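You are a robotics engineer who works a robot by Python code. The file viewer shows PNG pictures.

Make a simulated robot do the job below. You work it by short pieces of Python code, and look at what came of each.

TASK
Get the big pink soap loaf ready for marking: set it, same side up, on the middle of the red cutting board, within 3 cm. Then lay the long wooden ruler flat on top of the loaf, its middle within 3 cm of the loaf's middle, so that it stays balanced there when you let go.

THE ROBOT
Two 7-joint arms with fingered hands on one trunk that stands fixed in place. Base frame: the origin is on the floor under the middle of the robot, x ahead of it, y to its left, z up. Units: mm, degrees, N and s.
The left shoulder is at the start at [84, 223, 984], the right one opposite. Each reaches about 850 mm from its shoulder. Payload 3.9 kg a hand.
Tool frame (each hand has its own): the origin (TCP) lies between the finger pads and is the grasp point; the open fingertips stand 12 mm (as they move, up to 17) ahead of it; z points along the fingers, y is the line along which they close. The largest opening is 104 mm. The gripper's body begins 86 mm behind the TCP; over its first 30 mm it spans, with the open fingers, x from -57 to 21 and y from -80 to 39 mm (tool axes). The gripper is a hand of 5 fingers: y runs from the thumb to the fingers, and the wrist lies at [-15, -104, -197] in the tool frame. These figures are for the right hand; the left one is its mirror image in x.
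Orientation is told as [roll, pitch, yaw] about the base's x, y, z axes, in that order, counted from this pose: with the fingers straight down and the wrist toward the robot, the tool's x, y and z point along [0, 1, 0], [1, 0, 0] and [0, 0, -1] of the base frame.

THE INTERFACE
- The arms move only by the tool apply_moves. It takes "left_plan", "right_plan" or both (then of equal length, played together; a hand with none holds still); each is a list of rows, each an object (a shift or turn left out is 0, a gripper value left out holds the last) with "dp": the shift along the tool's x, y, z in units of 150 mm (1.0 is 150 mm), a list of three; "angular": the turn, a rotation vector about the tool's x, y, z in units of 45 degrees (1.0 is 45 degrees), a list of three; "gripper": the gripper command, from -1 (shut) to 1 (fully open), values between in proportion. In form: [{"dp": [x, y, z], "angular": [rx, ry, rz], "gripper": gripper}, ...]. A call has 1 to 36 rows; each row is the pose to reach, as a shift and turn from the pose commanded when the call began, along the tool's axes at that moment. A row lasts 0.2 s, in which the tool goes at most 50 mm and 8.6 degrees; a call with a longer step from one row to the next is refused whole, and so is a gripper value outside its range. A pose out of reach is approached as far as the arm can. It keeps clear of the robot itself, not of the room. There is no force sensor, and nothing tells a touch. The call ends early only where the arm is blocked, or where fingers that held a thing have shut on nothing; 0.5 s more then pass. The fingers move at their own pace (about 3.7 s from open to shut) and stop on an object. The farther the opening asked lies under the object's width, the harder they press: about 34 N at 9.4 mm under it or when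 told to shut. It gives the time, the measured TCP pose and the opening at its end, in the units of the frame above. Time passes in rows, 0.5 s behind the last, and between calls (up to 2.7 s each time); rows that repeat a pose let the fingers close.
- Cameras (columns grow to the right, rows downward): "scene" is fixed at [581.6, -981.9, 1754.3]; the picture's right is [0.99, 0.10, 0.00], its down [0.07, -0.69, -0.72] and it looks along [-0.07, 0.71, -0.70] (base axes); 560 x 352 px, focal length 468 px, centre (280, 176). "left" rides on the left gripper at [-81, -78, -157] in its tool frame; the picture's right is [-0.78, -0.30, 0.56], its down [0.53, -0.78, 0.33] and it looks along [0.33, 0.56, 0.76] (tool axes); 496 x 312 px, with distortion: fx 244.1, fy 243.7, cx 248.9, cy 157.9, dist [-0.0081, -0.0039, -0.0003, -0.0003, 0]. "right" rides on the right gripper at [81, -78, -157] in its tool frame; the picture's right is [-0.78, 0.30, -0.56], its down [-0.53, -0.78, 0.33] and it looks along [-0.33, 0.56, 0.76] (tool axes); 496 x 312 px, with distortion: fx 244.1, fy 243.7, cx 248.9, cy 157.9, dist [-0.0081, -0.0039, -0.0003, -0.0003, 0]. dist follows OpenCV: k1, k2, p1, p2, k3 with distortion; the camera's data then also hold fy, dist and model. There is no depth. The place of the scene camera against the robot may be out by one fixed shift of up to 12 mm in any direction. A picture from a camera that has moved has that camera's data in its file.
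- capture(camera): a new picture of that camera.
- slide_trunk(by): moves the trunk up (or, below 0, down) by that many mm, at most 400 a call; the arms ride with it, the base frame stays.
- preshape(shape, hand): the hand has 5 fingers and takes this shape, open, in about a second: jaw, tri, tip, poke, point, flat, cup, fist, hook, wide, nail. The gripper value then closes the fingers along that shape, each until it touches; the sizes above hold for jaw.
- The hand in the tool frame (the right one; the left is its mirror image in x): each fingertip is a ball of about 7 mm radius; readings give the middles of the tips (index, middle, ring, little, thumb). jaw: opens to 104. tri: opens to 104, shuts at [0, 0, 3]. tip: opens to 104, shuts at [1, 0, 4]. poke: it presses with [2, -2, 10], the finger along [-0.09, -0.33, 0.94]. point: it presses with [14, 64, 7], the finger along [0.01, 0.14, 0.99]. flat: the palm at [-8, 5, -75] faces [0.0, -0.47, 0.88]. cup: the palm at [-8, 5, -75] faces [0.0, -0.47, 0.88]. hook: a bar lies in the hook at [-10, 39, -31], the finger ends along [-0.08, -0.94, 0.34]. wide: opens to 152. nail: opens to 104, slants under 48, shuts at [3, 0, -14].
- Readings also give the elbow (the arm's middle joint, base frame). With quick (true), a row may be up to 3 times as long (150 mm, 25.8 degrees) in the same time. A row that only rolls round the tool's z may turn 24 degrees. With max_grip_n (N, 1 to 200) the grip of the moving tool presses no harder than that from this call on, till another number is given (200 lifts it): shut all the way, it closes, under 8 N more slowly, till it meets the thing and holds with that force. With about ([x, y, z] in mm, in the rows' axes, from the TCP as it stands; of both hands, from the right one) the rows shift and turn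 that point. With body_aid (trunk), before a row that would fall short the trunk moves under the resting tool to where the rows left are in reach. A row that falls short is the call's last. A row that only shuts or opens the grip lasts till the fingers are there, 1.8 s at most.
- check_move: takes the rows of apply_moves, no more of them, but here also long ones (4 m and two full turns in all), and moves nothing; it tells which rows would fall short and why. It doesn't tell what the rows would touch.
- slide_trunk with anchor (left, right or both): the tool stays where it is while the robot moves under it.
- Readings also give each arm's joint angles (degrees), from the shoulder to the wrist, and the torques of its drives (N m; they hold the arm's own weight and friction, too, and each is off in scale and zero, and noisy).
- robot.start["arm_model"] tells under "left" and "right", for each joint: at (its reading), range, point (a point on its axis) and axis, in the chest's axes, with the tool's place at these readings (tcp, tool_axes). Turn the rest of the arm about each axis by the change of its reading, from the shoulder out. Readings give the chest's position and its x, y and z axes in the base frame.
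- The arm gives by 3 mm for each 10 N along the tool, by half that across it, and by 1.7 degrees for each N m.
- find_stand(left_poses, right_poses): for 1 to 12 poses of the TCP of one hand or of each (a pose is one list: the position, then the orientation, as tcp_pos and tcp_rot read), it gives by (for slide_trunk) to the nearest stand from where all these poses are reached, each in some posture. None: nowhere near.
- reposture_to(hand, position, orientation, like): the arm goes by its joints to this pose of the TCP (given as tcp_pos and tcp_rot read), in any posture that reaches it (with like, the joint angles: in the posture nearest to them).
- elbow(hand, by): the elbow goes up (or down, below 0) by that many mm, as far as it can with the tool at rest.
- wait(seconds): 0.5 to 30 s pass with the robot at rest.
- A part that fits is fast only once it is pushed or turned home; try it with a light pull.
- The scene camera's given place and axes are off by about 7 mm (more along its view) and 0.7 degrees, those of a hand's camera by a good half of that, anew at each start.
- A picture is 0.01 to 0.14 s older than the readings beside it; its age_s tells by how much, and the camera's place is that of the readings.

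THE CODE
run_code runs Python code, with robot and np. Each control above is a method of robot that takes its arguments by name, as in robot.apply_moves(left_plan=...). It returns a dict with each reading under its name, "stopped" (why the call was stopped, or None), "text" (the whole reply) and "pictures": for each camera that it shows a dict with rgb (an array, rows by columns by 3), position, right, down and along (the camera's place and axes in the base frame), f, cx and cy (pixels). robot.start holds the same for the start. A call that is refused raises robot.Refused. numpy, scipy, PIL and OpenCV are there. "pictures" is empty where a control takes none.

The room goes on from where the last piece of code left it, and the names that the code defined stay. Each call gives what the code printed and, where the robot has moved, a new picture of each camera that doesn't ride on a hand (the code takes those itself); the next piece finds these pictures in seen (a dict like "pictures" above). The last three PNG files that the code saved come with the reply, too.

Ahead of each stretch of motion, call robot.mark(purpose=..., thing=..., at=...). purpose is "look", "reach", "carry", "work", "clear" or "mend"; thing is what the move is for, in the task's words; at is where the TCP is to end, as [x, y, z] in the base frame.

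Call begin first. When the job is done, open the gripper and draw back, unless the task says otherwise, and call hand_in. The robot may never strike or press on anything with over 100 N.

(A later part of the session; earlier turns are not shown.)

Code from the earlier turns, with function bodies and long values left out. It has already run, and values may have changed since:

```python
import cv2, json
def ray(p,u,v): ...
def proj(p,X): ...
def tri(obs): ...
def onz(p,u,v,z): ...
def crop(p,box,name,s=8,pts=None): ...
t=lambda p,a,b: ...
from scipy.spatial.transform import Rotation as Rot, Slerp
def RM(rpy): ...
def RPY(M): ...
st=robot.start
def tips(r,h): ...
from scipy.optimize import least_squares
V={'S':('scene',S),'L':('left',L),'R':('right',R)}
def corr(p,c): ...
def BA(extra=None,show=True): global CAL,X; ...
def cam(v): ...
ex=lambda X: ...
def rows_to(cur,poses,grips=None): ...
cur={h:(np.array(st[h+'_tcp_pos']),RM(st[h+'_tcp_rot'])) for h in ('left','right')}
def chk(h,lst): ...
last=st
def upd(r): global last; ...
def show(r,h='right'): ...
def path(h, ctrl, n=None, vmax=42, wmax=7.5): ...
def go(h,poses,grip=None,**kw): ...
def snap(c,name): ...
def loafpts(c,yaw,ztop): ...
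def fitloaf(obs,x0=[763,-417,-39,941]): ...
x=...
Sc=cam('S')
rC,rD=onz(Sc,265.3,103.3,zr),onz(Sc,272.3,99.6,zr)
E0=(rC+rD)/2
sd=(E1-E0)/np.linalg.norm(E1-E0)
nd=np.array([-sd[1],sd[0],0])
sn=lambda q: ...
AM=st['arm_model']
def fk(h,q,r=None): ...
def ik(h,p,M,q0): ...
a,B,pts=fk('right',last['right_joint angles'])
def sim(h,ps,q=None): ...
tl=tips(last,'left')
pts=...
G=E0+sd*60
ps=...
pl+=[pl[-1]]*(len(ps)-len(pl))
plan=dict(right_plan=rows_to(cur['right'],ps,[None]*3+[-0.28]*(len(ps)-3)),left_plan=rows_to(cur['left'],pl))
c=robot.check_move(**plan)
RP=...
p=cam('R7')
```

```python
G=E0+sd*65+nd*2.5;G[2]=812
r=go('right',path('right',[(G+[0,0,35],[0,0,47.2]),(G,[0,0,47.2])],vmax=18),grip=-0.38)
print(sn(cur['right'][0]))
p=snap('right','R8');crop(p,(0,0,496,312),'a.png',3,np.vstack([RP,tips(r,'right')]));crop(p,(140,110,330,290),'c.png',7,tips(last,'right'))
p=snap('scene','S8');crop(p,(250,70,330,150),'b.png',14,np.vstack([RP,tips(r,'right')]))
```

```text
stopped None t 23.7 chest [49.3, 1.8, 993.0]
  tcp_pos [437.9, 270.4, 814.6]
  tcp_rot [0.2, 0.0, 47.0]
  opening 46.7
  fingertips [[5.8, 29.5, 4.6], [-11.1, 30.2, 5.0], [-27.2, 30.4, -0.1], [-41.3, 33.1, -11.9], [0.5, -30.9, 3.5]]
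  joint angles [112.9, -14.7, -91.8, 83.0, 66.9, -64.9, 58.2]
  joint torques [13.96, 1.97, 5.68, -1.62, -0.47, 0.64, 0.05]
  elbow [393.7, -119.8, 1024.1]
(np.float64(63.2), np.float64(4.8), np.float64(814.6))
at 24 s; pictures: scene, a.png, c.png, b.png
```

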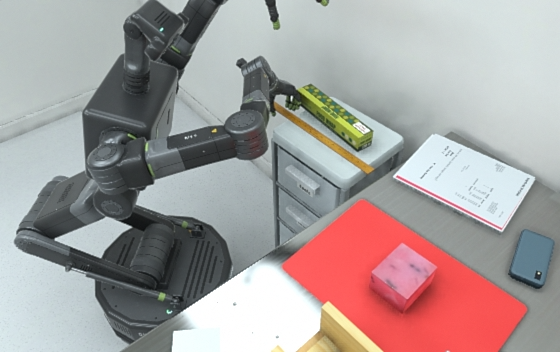

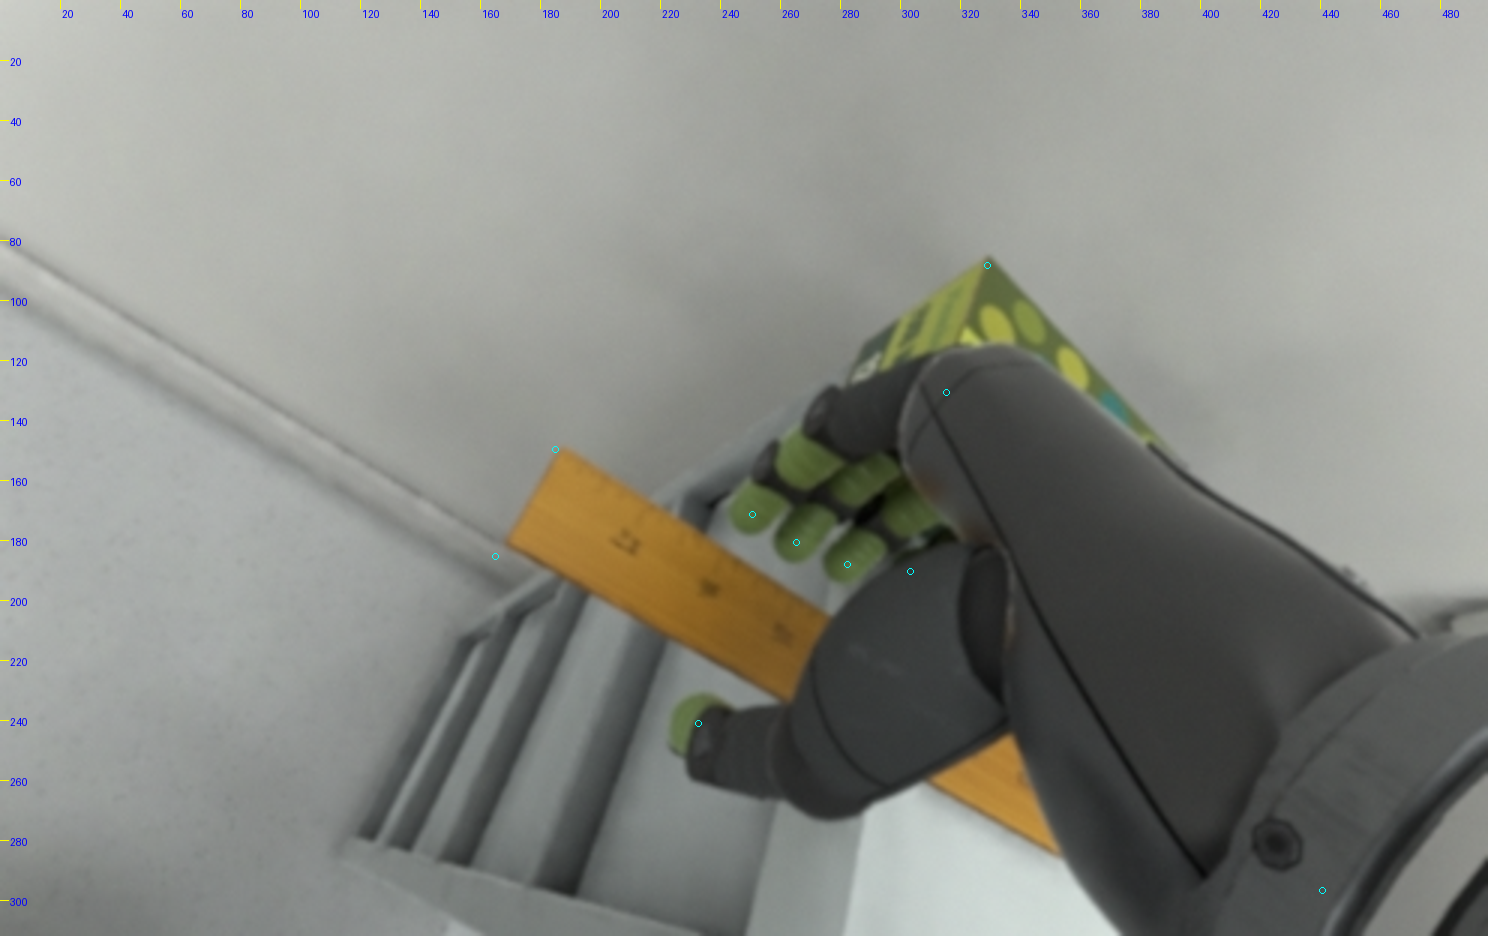

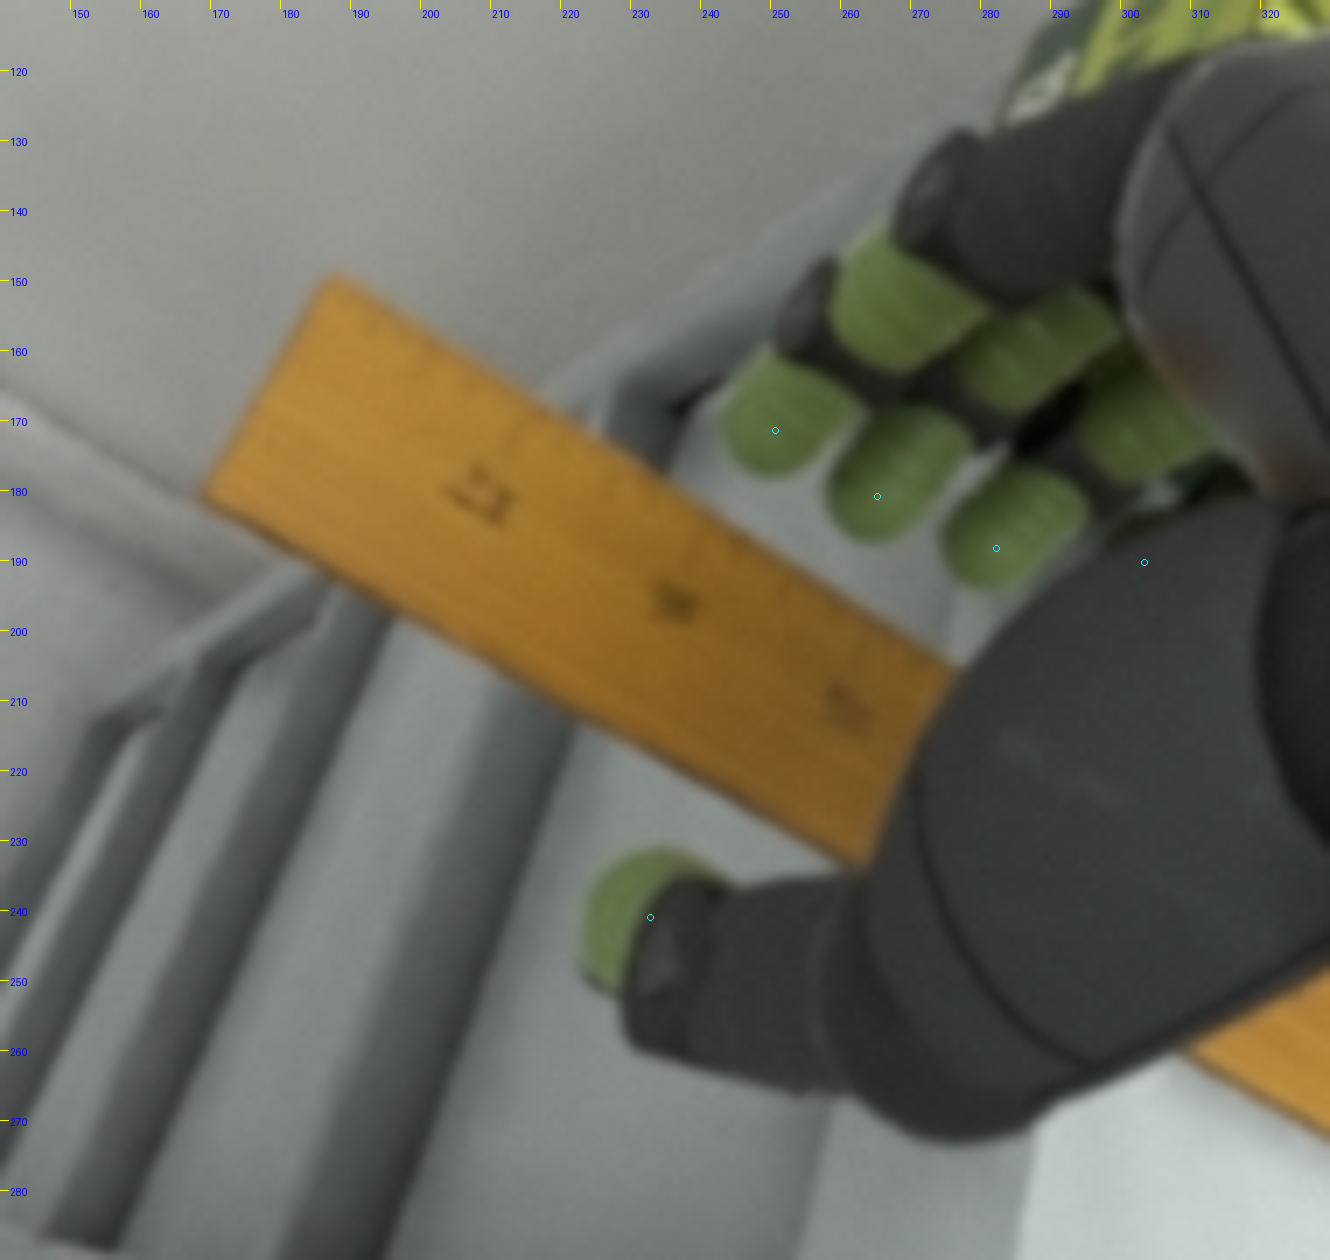

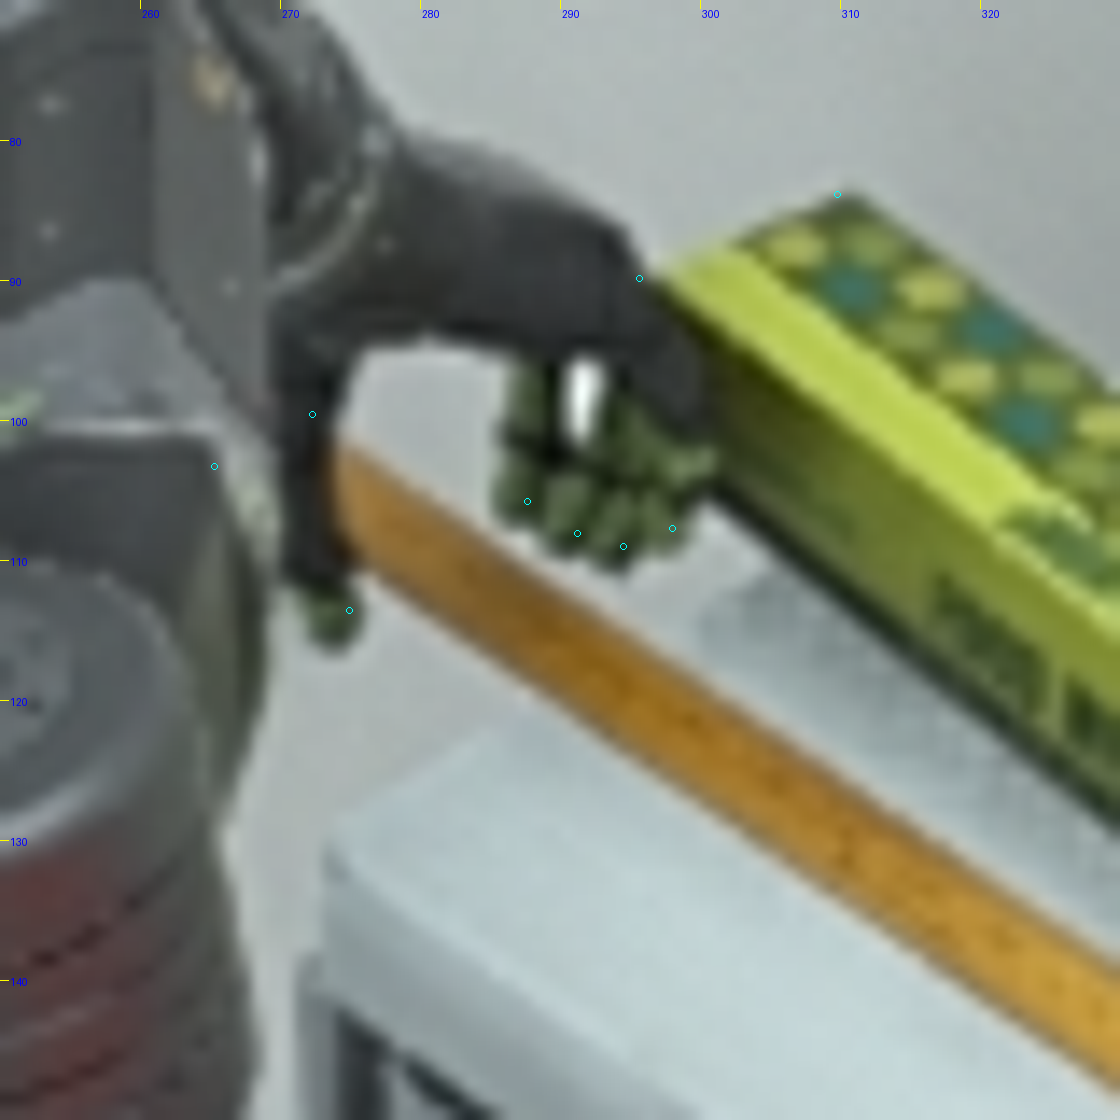

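```python
p=cam('R8');tp,tM=cur['right']
for z in (811,814.5,818):
    print(z,[(tM.T@(onz(p,*uv,z)-tp)).round(1).tolist() for uv in [(168.3,180.3),(187.3,148.3),(208.5,180.7),(236.3,196),(261,211.3),(263,233.5),(277.5,205.5),(310,259.5),(338,244.5)]])
print(tri([(p,168.3,180.3),(cam('R7'),150,195.3)]),tri([(p,187.3,148.3),(cam('R7'),165.5,169)]),tri([(p,236.3,196),(cam('R7'),205,206)]))
def shift(a,b,box):
    x0,y0,x1,y1=box;g=lambda v:cv2.cvtColor(V[v][1]['rgb'],cv2.COLOR_RGB2GRAY).astype(np.float32)[y0:y1,x0:x1]
    return cv2.findTransformECC(g(a),g(b),np.eye(2,3,dtype=np.float32),cv2.MOTION_TRANSLATION)[1][:,2].round(2)
print('box near',shift('S7','S8',(303,82,330,108)),'box far',shift('S7','S8',(345,118,378,152)),'ruler',shift('S7','S8',(350,156,380,180)))
```

```text
811 [[62.6, -15.0, 3.8], [62.4, 14.4, 3.8], [36.8, 0.6, 3.7], [10.8, 1.8, 3.6], [-15.1, 1.6, 3.5], [-22.8, -14.3, 3.5], [-29.3, 14.8, 3.5], [-76.9, -13.7, 3.3], [-110.3, 14.3, 3.2]]
814.5 [[63.0, -16.3, 0.3], [62.8, 12.4, 0.3], [37.8, -1.2, 0.2], [12.3, 0.0, 0.1], [-12.9, -0.2, 0.1], [-20.5, -15.7, 0.0], [-27.0, 12.7, 0.0], [-73.5, -15.0, -0.2], [-106.1, 12.3, -0.3]]
818 [[63.5, -17.7, -3.2], [63.3, 10.3, -3.2], [38.7, -2.9, -3.3], [13.9, -1.7, -3.4], [-10.8, -1.9, -3.4], [-18.3, -17.1, -3.5], [-24.5, 10.7, -3.5], [-70.0, -16.5, -3.6], [-101.9, 10.3, -3.8]]
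(array([384.3, 302.6, 805.7]), [np.float64(0.8), np.float64(0.8)]) (array([403. , 323.6, 809.7]), [np.float64(0.5), np.float64(0.5)]) (array([434. , 278.9, 806.8]), [np.float64(0.4), np.float64(0.4)])
box near [ 1.25 -0.45] box far [ 0.04 -0.2 ] ruler [ 0.02 -0.03]
at 24 s; pictures: none, as the robot has not moved
```

```python
p0,M0=cur['right']
q=p0+M0@[0,-1,3]
r=go('right',[(q,M0)]*2,grip=[None,-1],max_grip_n=25)
p=snap('right','R9');crop(p,(140,110,380,300),'a.png',5,tips(r,'right'));snap('scene','S9')
if 22<r['right_opening']<33:
    robot.mark(purpose='carry',thing='long wooden ruler',at=[634,-312,941])
    p0,M0=cur['right']
    r=go('right',[(p0+M0@[0,-dy,-d],M0) for dy,d in ((0,2),(0,6),(1,12),(2,19),(4,25))])
    p=snap('right','R10');crop(p,(140,110,380,300),'b.png',5,tips(r,'right'))
    p=snap('scene','S10');crop(p,(250,60,410,190),'c.png',8,np.vstack([RP,RP[:4]+[0,0,25]-4*nd]));snap('left','L10')
```

```text
stopped None t 26.4 chest [49.4, 1.8, 993.0]
  tcp_pos [437.1, 269.4, 810.1]
  tcp_rot [0.2, 0.0, 47.0]
  opening 3.5
  fingertips [[4.8, 3.4, 2.7], [-10.6, 2.5, 3.3], [-27.1, 13.5, -0.5], [-42.1, 7.5, -12.2], [0.3, -9.6, 1.0]]
  joint angles [112.6, -14.6, -92.1, 83.2, 66.6, -64.7, 58.4]
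  joint torques [13.66, 2.0, 5.82, -1.53, -0.59, 0.58, 0.07]
  elbow [392.4, -119.4, 1023.2]
at 26 s; pictures: scene, a.png
```

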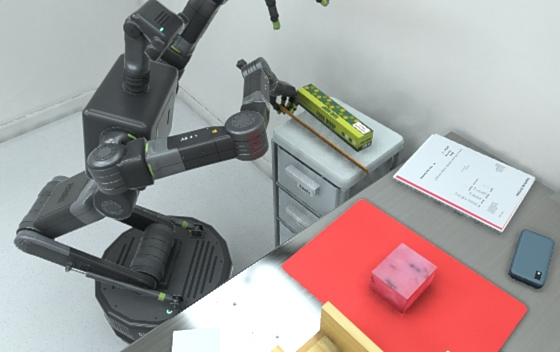

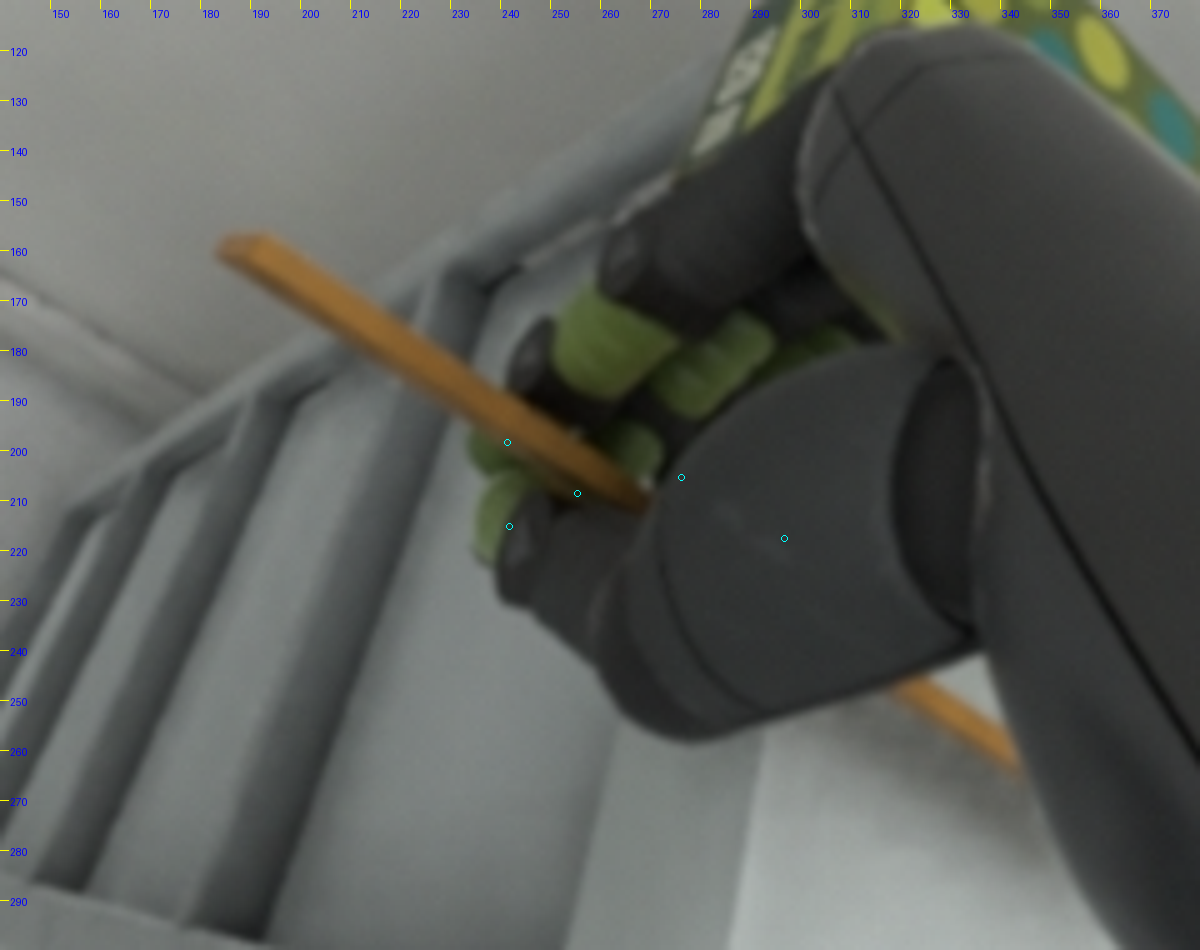

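```python
snap('left','L9')
crop(cam('R9'),(170,140,300,240),'a.png',10);crop(cam('S9'),(255,75,390,185),'b.png',10,RP);crop(cam('L9'),(320,250,420,312),'c.png',10,RP)
```

```text
at 26 s; pictures: a.png, b.png, c.png
```

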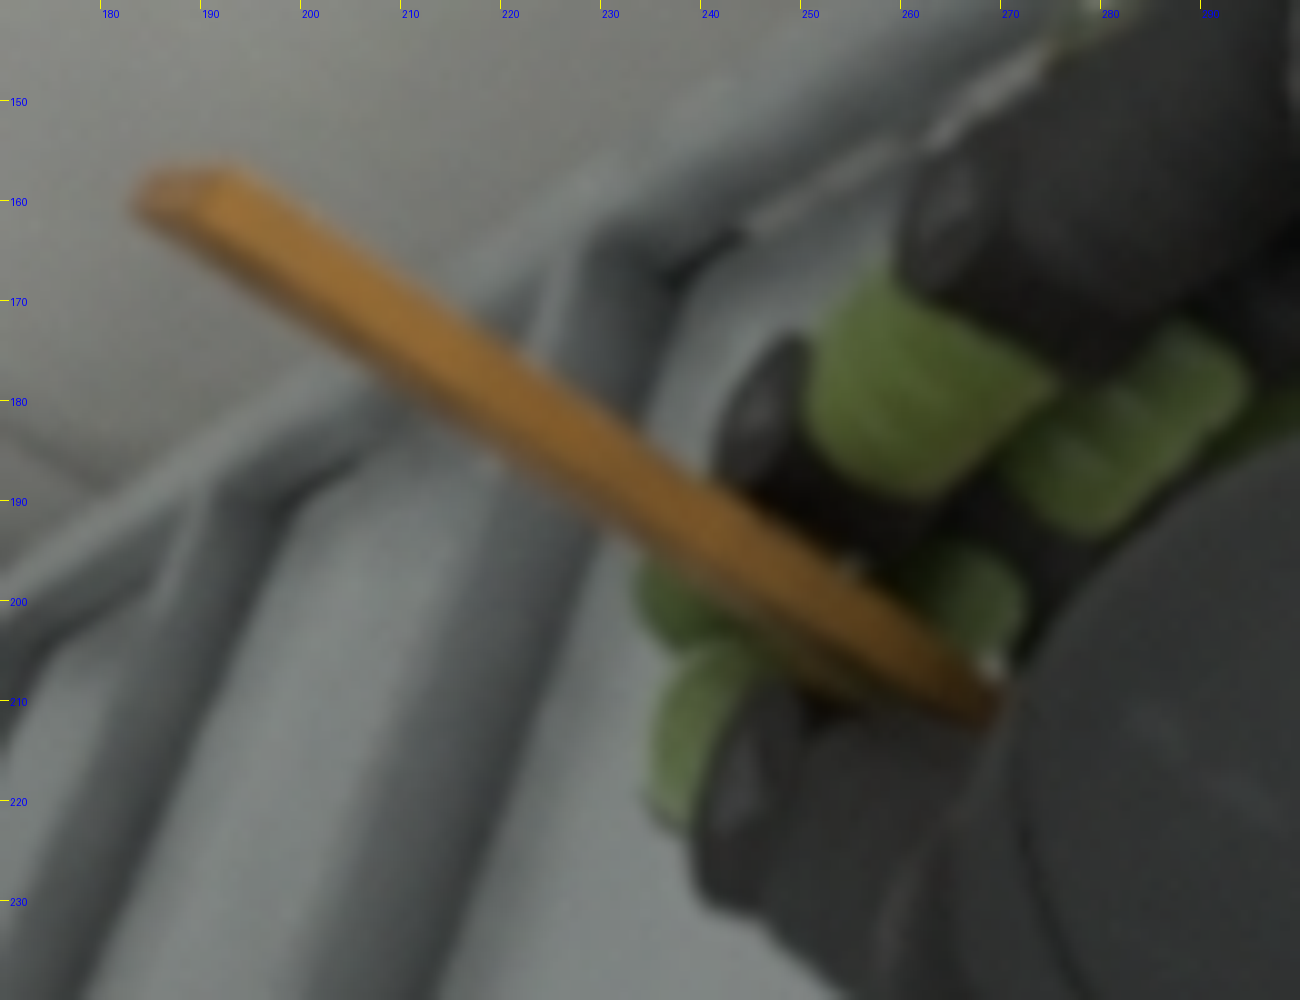

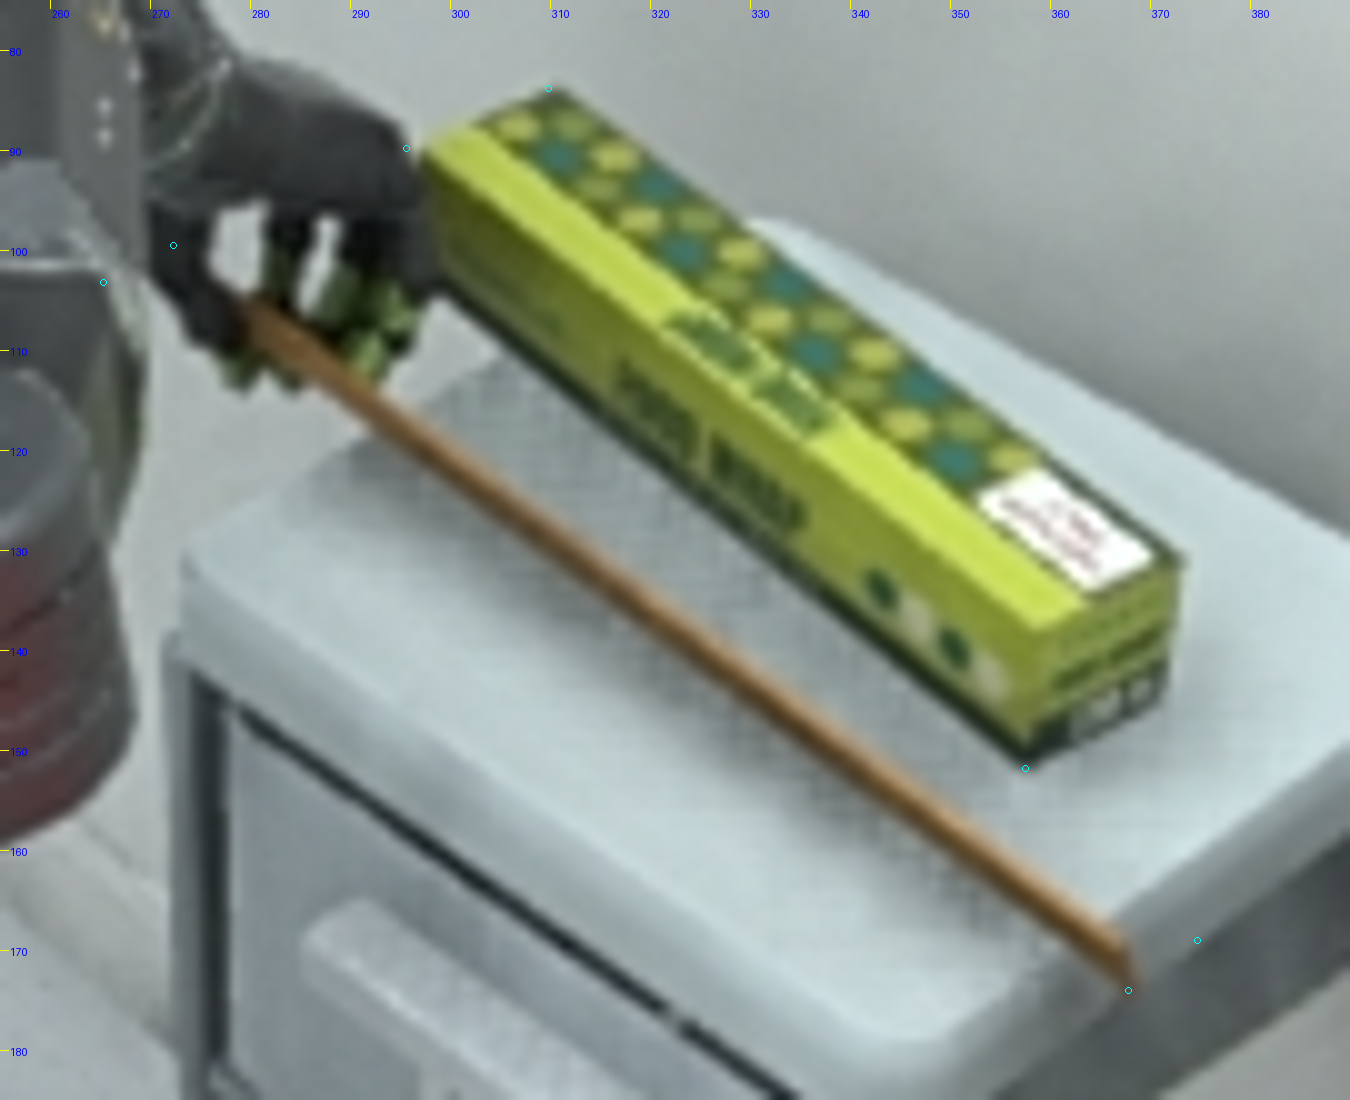

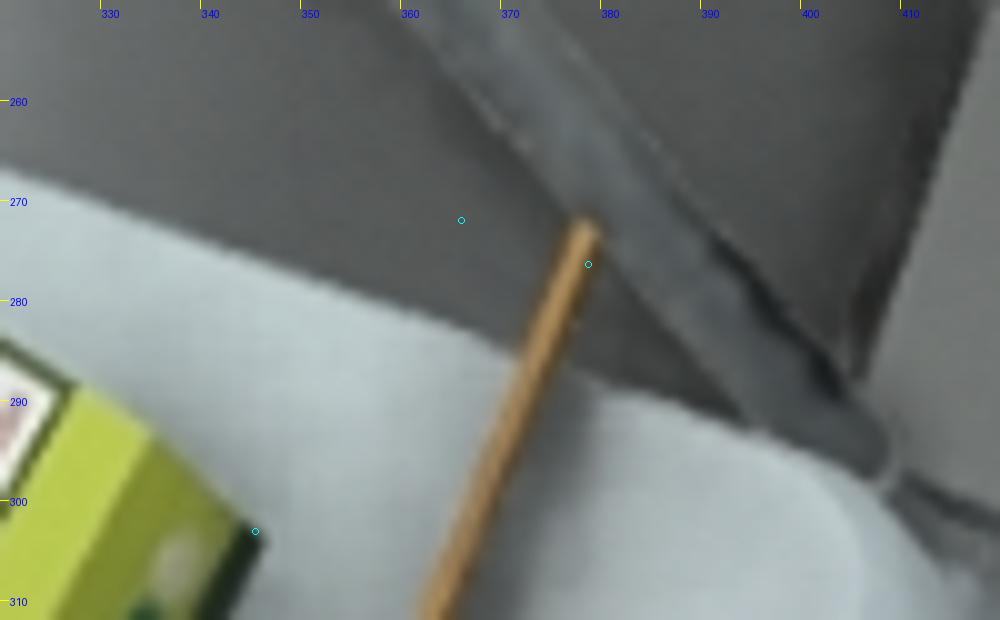

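```python
def rpts(par,W=28.6,Ln=457):
    o=par[:3];M=Rot.from_euler('xyz',par[3:6],degrees=True).as_matrix();th=par[6]
    return lambda s,w,t:o+M@np.array([s*Ln,w*W/2,t*th/2])
def lineres(p,A,B,uv):
    o,d=ray(p,*uv);n=np.cross(A-o,B-o);return (n@d)/np.linalg.norm(n)*p['f']
def fitruler(pts,lines,x0,thp=None):
    def f(par):
        g=rpts(par);res=[]
        for v,k,uv in pts: res+=list((proj(cam(v),g(*k))[0]-uv)*(1 if v[0]=='R' else .5))
        for v,k,uv in lines: res.append(lineres(cam(v),g(0,*k),g(1,*k),uv))
        if thp: res.append((par[6]-thp)*5)
        return res
    s=least_squares(f,x0);print(s.x.round(1),s.fun.round(1));return s.x
par=fitruler([('R9',(0,-1,-1),(189.5,160.3)),('R9',(0,-1,1),(193,156.3)),('R9',(0,1,-1),(182.5,160.5)),('R9',(0,1,1),(185.5,156.7)),('S9',(1,-1,0),(367,168.8)),('S9',(1,1,0),(368.5,174.3)),('L9',(1,-1,0),(378.7,271.7))],
 [('R9',(-1,1),(271,207.5)),('R9',(-1,1),(324,245)),('R9',(-1,1),(341,256.5)),('R9',(1,-1),(234,194.5)),('R9',(1,-1),(317,247.5)),('R9',(1,-1),(345,266)),('S9',(-1,1),(281,104.3)),('S9',(-1,1),(300,118.7)),('S9',(1,-1),(300,123.5))],np.r_[E0+[0,0,12],-70,0,-43,4])
g=rpts(par);tp,tM=cur['right']
for s in (0,.14,.25,1): print(s,[(tM.T@(g(s,w,0)-tp)).round(1) for w in (-1,1)],g(s,1,0).round(1))
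crop(cam('R9'),(290,220,380,290),'a.png',10)
```

```text
[ 3.892e+02  3.081e+02  8.312e+02 -6.660e+01  7.000e-01 -4.480e+01
  3.100e+00] [ 0.3  0.1 -0.2 -0.4  0.3 -0.3 -0.1 -0.2  0.7  0.1  0.7 -0.2 -0.8 -0.6
 -1.1  0.3  0.3  0.4 -0.9 -0.8 -0.   0.4  0.6]
0 [array([ 61.6, -10. , -34.1]), array([61.5,  1.3, -7.8])] [393.1 312.3 818.1]
0.14 [array([ -2.4, -12. , -33.6]), array([-2.5, -0.6, -7.3])] [438.5 267.2 817.4]
0.25 [array([-52.6, -13.5, -33.2]), array([-52.7,  -2.2,  -6.9])] [474.2 231.8 816.8]
1 [array([-395.2,  -24. ,  -30.5]), array([-395.3,  -12.6,   -4.2])] [717.6  -9.5 812.9]
at 26 s; pictures: a.png
```

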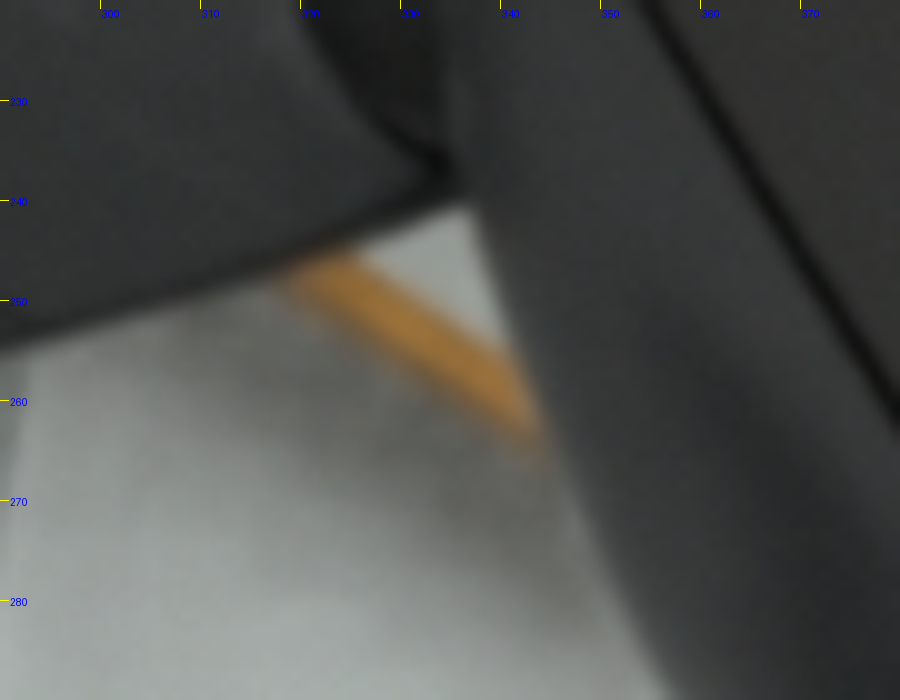

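```python
p0,M0=cur['right']
robot.mark(purpose='mend',thing='long wooden ruler',at=(p0+M0@[0,-15,0]).tolist())
ps=[(p0+M0@[0,-d,0],M0) for d in (0.3,0.8,1.8,3,4.5,6.2,8,10,12,14,15)]
r=go('right',ps,grip=-0.36)
p=snap('right','R11');crop(p,(100,90,400,312),'a.png',4,tips(r,'right'))
p=snap('scene','S11');crop(p,(255,75,390,190),'b.png',10,RP);snap('left','L11');crop(cam('L11'),(330,250,430,312),'c.png',10,RP)
```

```text
stopped None t 29.8 chest [49.3, 1.7, 993.0]
  tcp_pos [428.0, 259.0, 810.6]
  tcp_rot [0.2, 0.0, 47.0]
  opening 47.0
  fingertips [[6.1, 31.1, 4.4], [-10.7, 31.1, 3.2], [-26.9, 32.0, -0.1], [-43.0, 33.7, -11.7], [0.0, -31.3, 3.0]]
  joint angles [112.8, -13.0, -92.0, 87.1, 65.7, -65.7, 60.7]
  joint torques [13.97, 2.18, 5.9, -1.27, -0.63, 0.49, 0.08]
  elbow [397.4, -131.4, 1025.7]
at 30 s; pictures: scene, a.png, b.png, c.png
```

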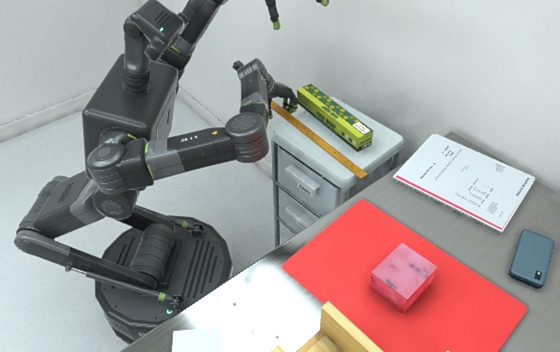

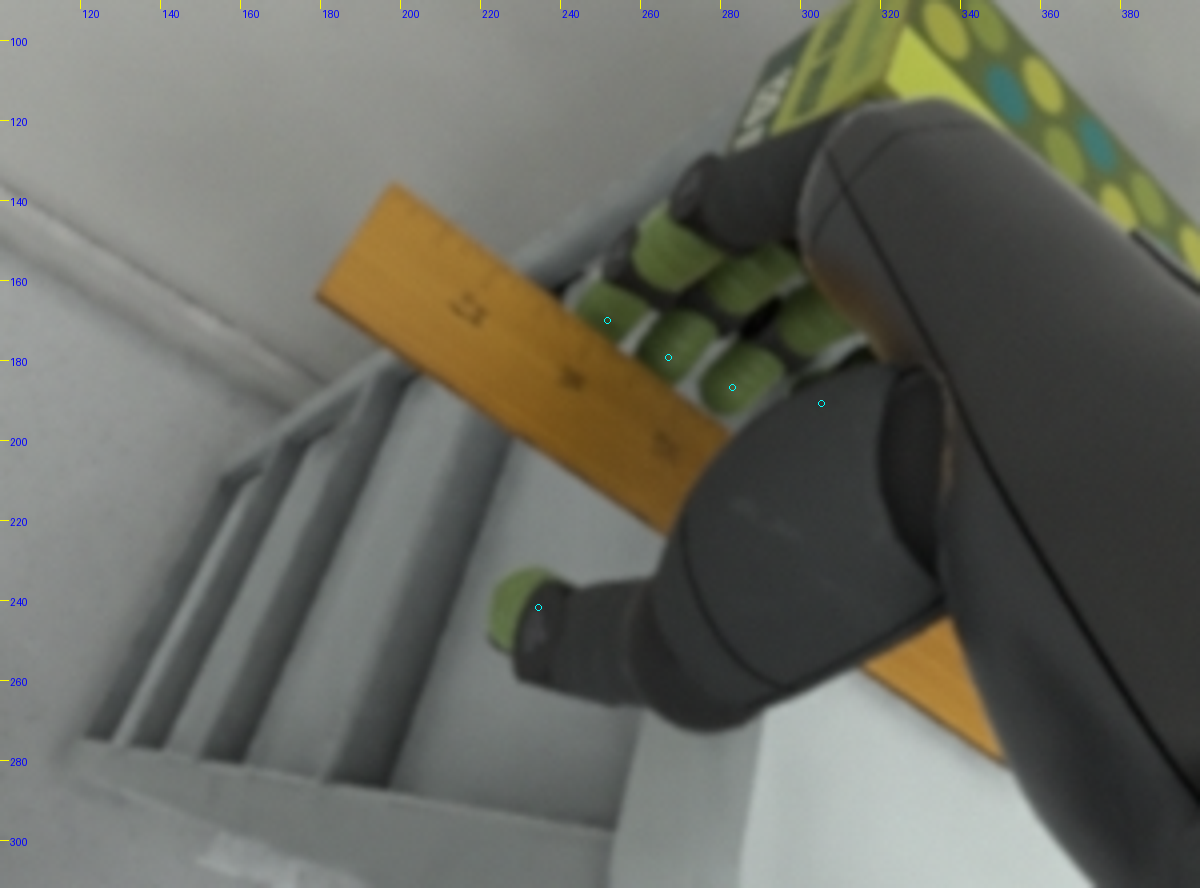

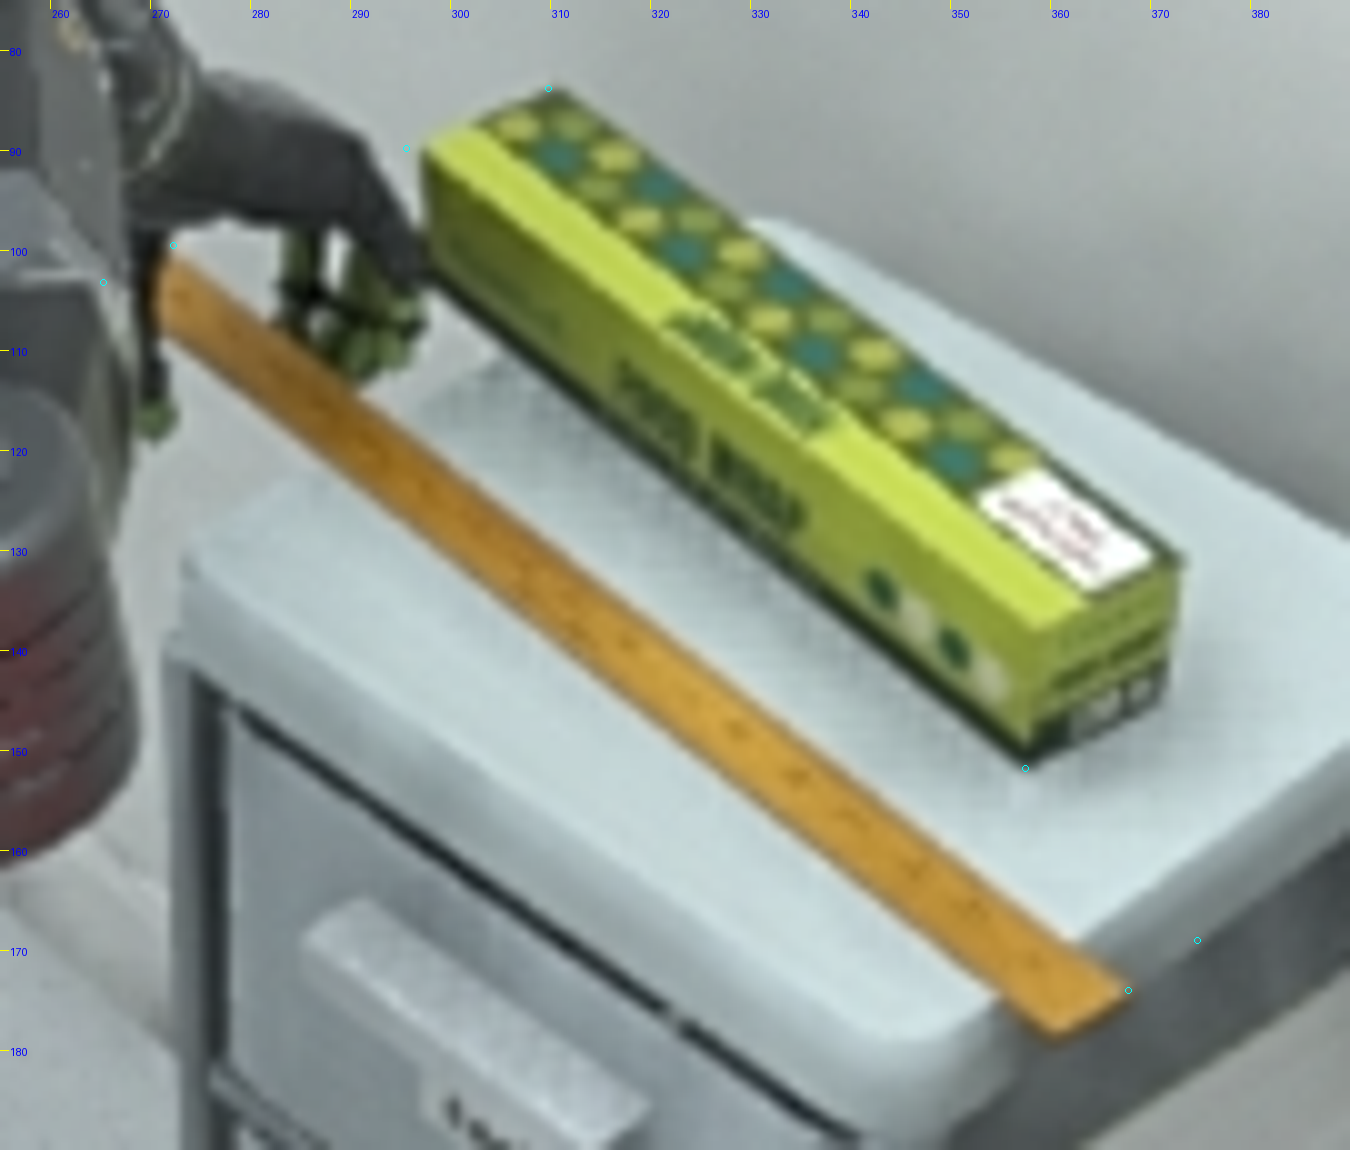

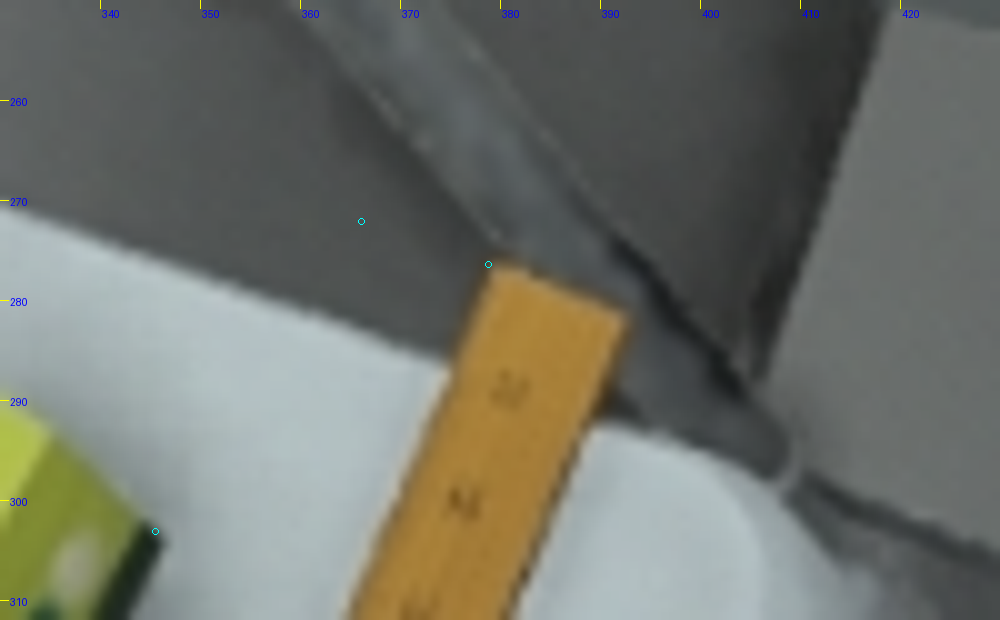

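```python
p=cam('R11');zr=814
a=[onz(p,178.8,163.3,zr),onz(p,198.3,135,zr)];b=[onz(cam('S11'),360.5,178.6,zr),onz(cam('S11'),368,174,zr)];b2=[onz(cam('L11'),393,281.3,zr),onz(cam('L11'),379.5,275.8,zr)]
print(a,b,b2,onz(cam('S11'),271.5,99.7,zr))
F0=np.mean(a,0);F1=np.mean(b+b2,0);d=(F1-F0)/np.linalg.norm(F1-F0);n=np.array([-d[1],d[0],0]);print(F0,F1,np.linalg.norm(F1-F0),np.degrees(np.arctan2(d[1],d[0])))
print([(cur['right'][1].T@(F0+d*s-cur['right'][0])).round(1) for s in (0,60,100)])
def palmup(az,up=0,pit=0):
    # az: ruler direction; up: tool x raised; pit: fingers point down by this
    dd=np.array([np.cos(np.radians(az)),np.sin(np.radians(az)),0]);nn=np.array([-dd[1],dd[0],0])
    M=np.array([dd,[0,0,-1],nn]).T
    return M@Rot.from_euler('x',-pit,degrees=True).as_matrix()@Rot.from_euler('z',-up,degrees=True).as_matrix()
az=np.degrees(np.arctan2(d[1],d[0]))
print(palmup(az,10,10).round(2))
G=F0+d*76-[0,0,1.5]
q0=np.array(last['right_joint angles'])
for da in (0,-15,-30):
  for j7 in (-120,170):
    q,e=ik('right',G,palmup(az+da),np.r_[q0[:6],j7]);print(da,q.round(),round(e,1),fk('right',q)[2][[3,5]].round())
LC=np.array([761,-415,941.3])
for a_ in (-39.5,-55):
  for j7 in (-120,170):
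    M=palmup(a_);q,e=ik('right',LC-M[:,0]*152,M,np.r_[125,45,-90,80,80,-70,j7]);print('place',a_,q.round(),round(e,1),fk('right',q)[2][[3,5]].round())
```

```text
[array([378.8, 300. , 814. ]), array([399.7, 319.7, 814. ])] [array([690.8, -31.9, 814. ]), array([712.1, -11.4, 814. ])] [array([690.8, -33.9, 814. ]), array([712.3, -13.3, 814. ])] [396.2 320.5 814. ]
[389.25 309.85 814.  ] [701.5   -22.625 814.   ] 456.11367894966713 -46.79677730406082
[array([63. , 10.8, -3.2]), array([ 3.2,  6.8, -3.4]), array([-36.7,   4.1,  -3.5])]
[[ 0.7  -0.01  0.72]
 [-0.7  -0.24  0.67]
 [ 0.17 -0.97 -0.17]]
0 [ 102.  -10. -100.  107.   30.  -72.  -94.] 0.0 [[ 405. -145.  959.]
 [ 287.  130.  917.]]
0 [ 21. -23. -49. 113.  -8. -76. 172.] 47.4 [[131. -78. 691.]
 [298.  84. 884.]]
-15 [ 105.  -19. -102.  100.   34.  -84.  -80.] 0.0 [[389. -93. 978.]
 [260. 175. 917.]]
-15 [ 12. -23. -50. 115. -18. -68. 172.] 89.3 [[ 83. -78. 688.]
 [273.  79. 864.]]
-30 [  83.  -23.  -90.   93.   16. -103.  -91.] 13.1 [[359. -73. 872.]
 [251. 207. 915.]]
-30 [  5. -23. -51. 117. -26. -61. 172.] 134.1 [[ 44. -78. 691.]
 [253.  72. 850.]]
place -39.5 [ 150.   69. -136.  110.   90.  -26. -172.] 88.1 [[ 188. -521. 1064.]
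 [ 447. -369. 1025.]]
place -39.5 [106.  70. -79.  86. 122. -58. 138.] 0.0 [[ 215. -521.  989.]
 [ 507. -461. 1046.]]
place -55 [ 122.   67. -101.  102.   90.  -40. -172.] 27.4 [[ 226. -514. 1023.]
 [ 487. -361. 1042.]]
place -55 [111.  67. -86.  95. 101. -46. 170.] 0.0 [[ 230. -514. 1000.]
 [ 504. -391. 1046.]]
at 30 s; pictures: none, as the robot has not moved
```

```python
for a_ in (-60,-68,-76):
  for up,pit in ((0,0),(12,0),(12,10)):
    M=palmup(a_,up,pit);q,e=ik('right',LC-palmup(a_)[:,0]*152,M,np.r_[108,55,-90,95,75,-45,-160]);print('place',a_,up,pit,q.round(),round(e,1),fk('right',q)[2][[3,5]].round().tolist())
for up,pit in ((0,0),(12,0),(12,10)):
    q,e=ik('right',G,palmup(az,up,pit),np.r_[108,-10,-100,107,-145,72,86]);print('pick flip',q.round(),round(e,1),fk('right',q)[2][[3,5]].round().tolist())
    q,e=ik('right',LC-palmup(-39.5)[:,0]*152,palmup(-39.5,up,pit),np.r_[110,70,-85,86,-58,58,-42]);print('place flip',q.round(),round(e,1),fk('right',q)[2][[3,5]].round().tolist())
```

```text
place -60 0 0 [ 119.   65.  -97.   98.   90.  -42. -172.] 9.0 [[239.0, -508.0, 1019.0], [502.0, -359.0, 1045.0]]
place -60 12 0 [ 129.   64. -110.  101.   82.  -37. -172.] 0.3 [[236.0, -506.0, 1042.0], [496.0, -350.0, 1040.0]]
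place -60 12 10 [ 140.   58. -122.   98.   90.  -44. -172.] 9.9 [[248.0, -487.0, 1085.0], [508.0, -330.0, 1069.0]]
place -68 0 0 [ 111.   61.  -87.   97.   78.  -47. -160.] 0.0 [[263.0, -496.0, 1004.0], [516.0, -334.0, 1046.0]]
place -68 12 0 [ 112.   60.  -89.  100.   66.  -49. -158.] 0.0 [[266.0, -494.0, 1007.0], [508.0, -314.0, 1040.0]]
place -68 12 10 [ 117.   56.  -90.   95.   76.  -60. -165.] 0.0 [[282.0, -480.0, 1025.0], [526.0, -307.0, 1073.0]]
place -76 0 0 [ 112.   56.  -88.   95.   67.  -50. -145.] 0.0 [[287.0, -478.0, 1008.0], [529.0, -301.0, 1046.0]]
place -76 12 0 [ 112.   54.  -90.   98.   57.  -55. -146.] 0.0 [[293.0, -473.0, 1010.0], [524.0, -280.0, 1040.0]]
place -76 12 10 [ 118.   50.  -92.   91.   70.  -63. -154.] 0.0 [[306.0, -459.0, 1032.0], [544.0, -275.0, 1073.0]]
pick flip [ 105.  -10. -102.  107. -149.   71.   89.] 0.0 [[405.0, -143.0, 975.0], [287.0, 130.0, 917.0]]
place flip [109.  71. -84.  86. -56.  57. -42.] 0.0 [[214.0, -522.0, 996.0], [507.0, -461.0, 1046.0]]
pick flip [ 108.  -15. -105.  105. -147.   77.   85.] 0.0 [[398.0, -117.0, 995.0], [273.0, 146.0, 912.0]]
place flip [109.  73. -85.  92. -64.  49. -45.] 0.0 [[201.0, -527.0, 994.0], [490.0, -447.0, 1040.0]]
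pick flip [ 110.  -15. -100.  101. -133.   76.   76.] 0.0 [[397.0, -116.0, 1007.0], [287.0, 160.0, 944.0]]
place flip [115.  69. -87.  90. -71.  61. -39.] 0.0 [[220.0, -518.0, 1008.0], [503.0, -432.0, 1073.0]]
at 30 s; pictures: none, as the robot has not moved
```

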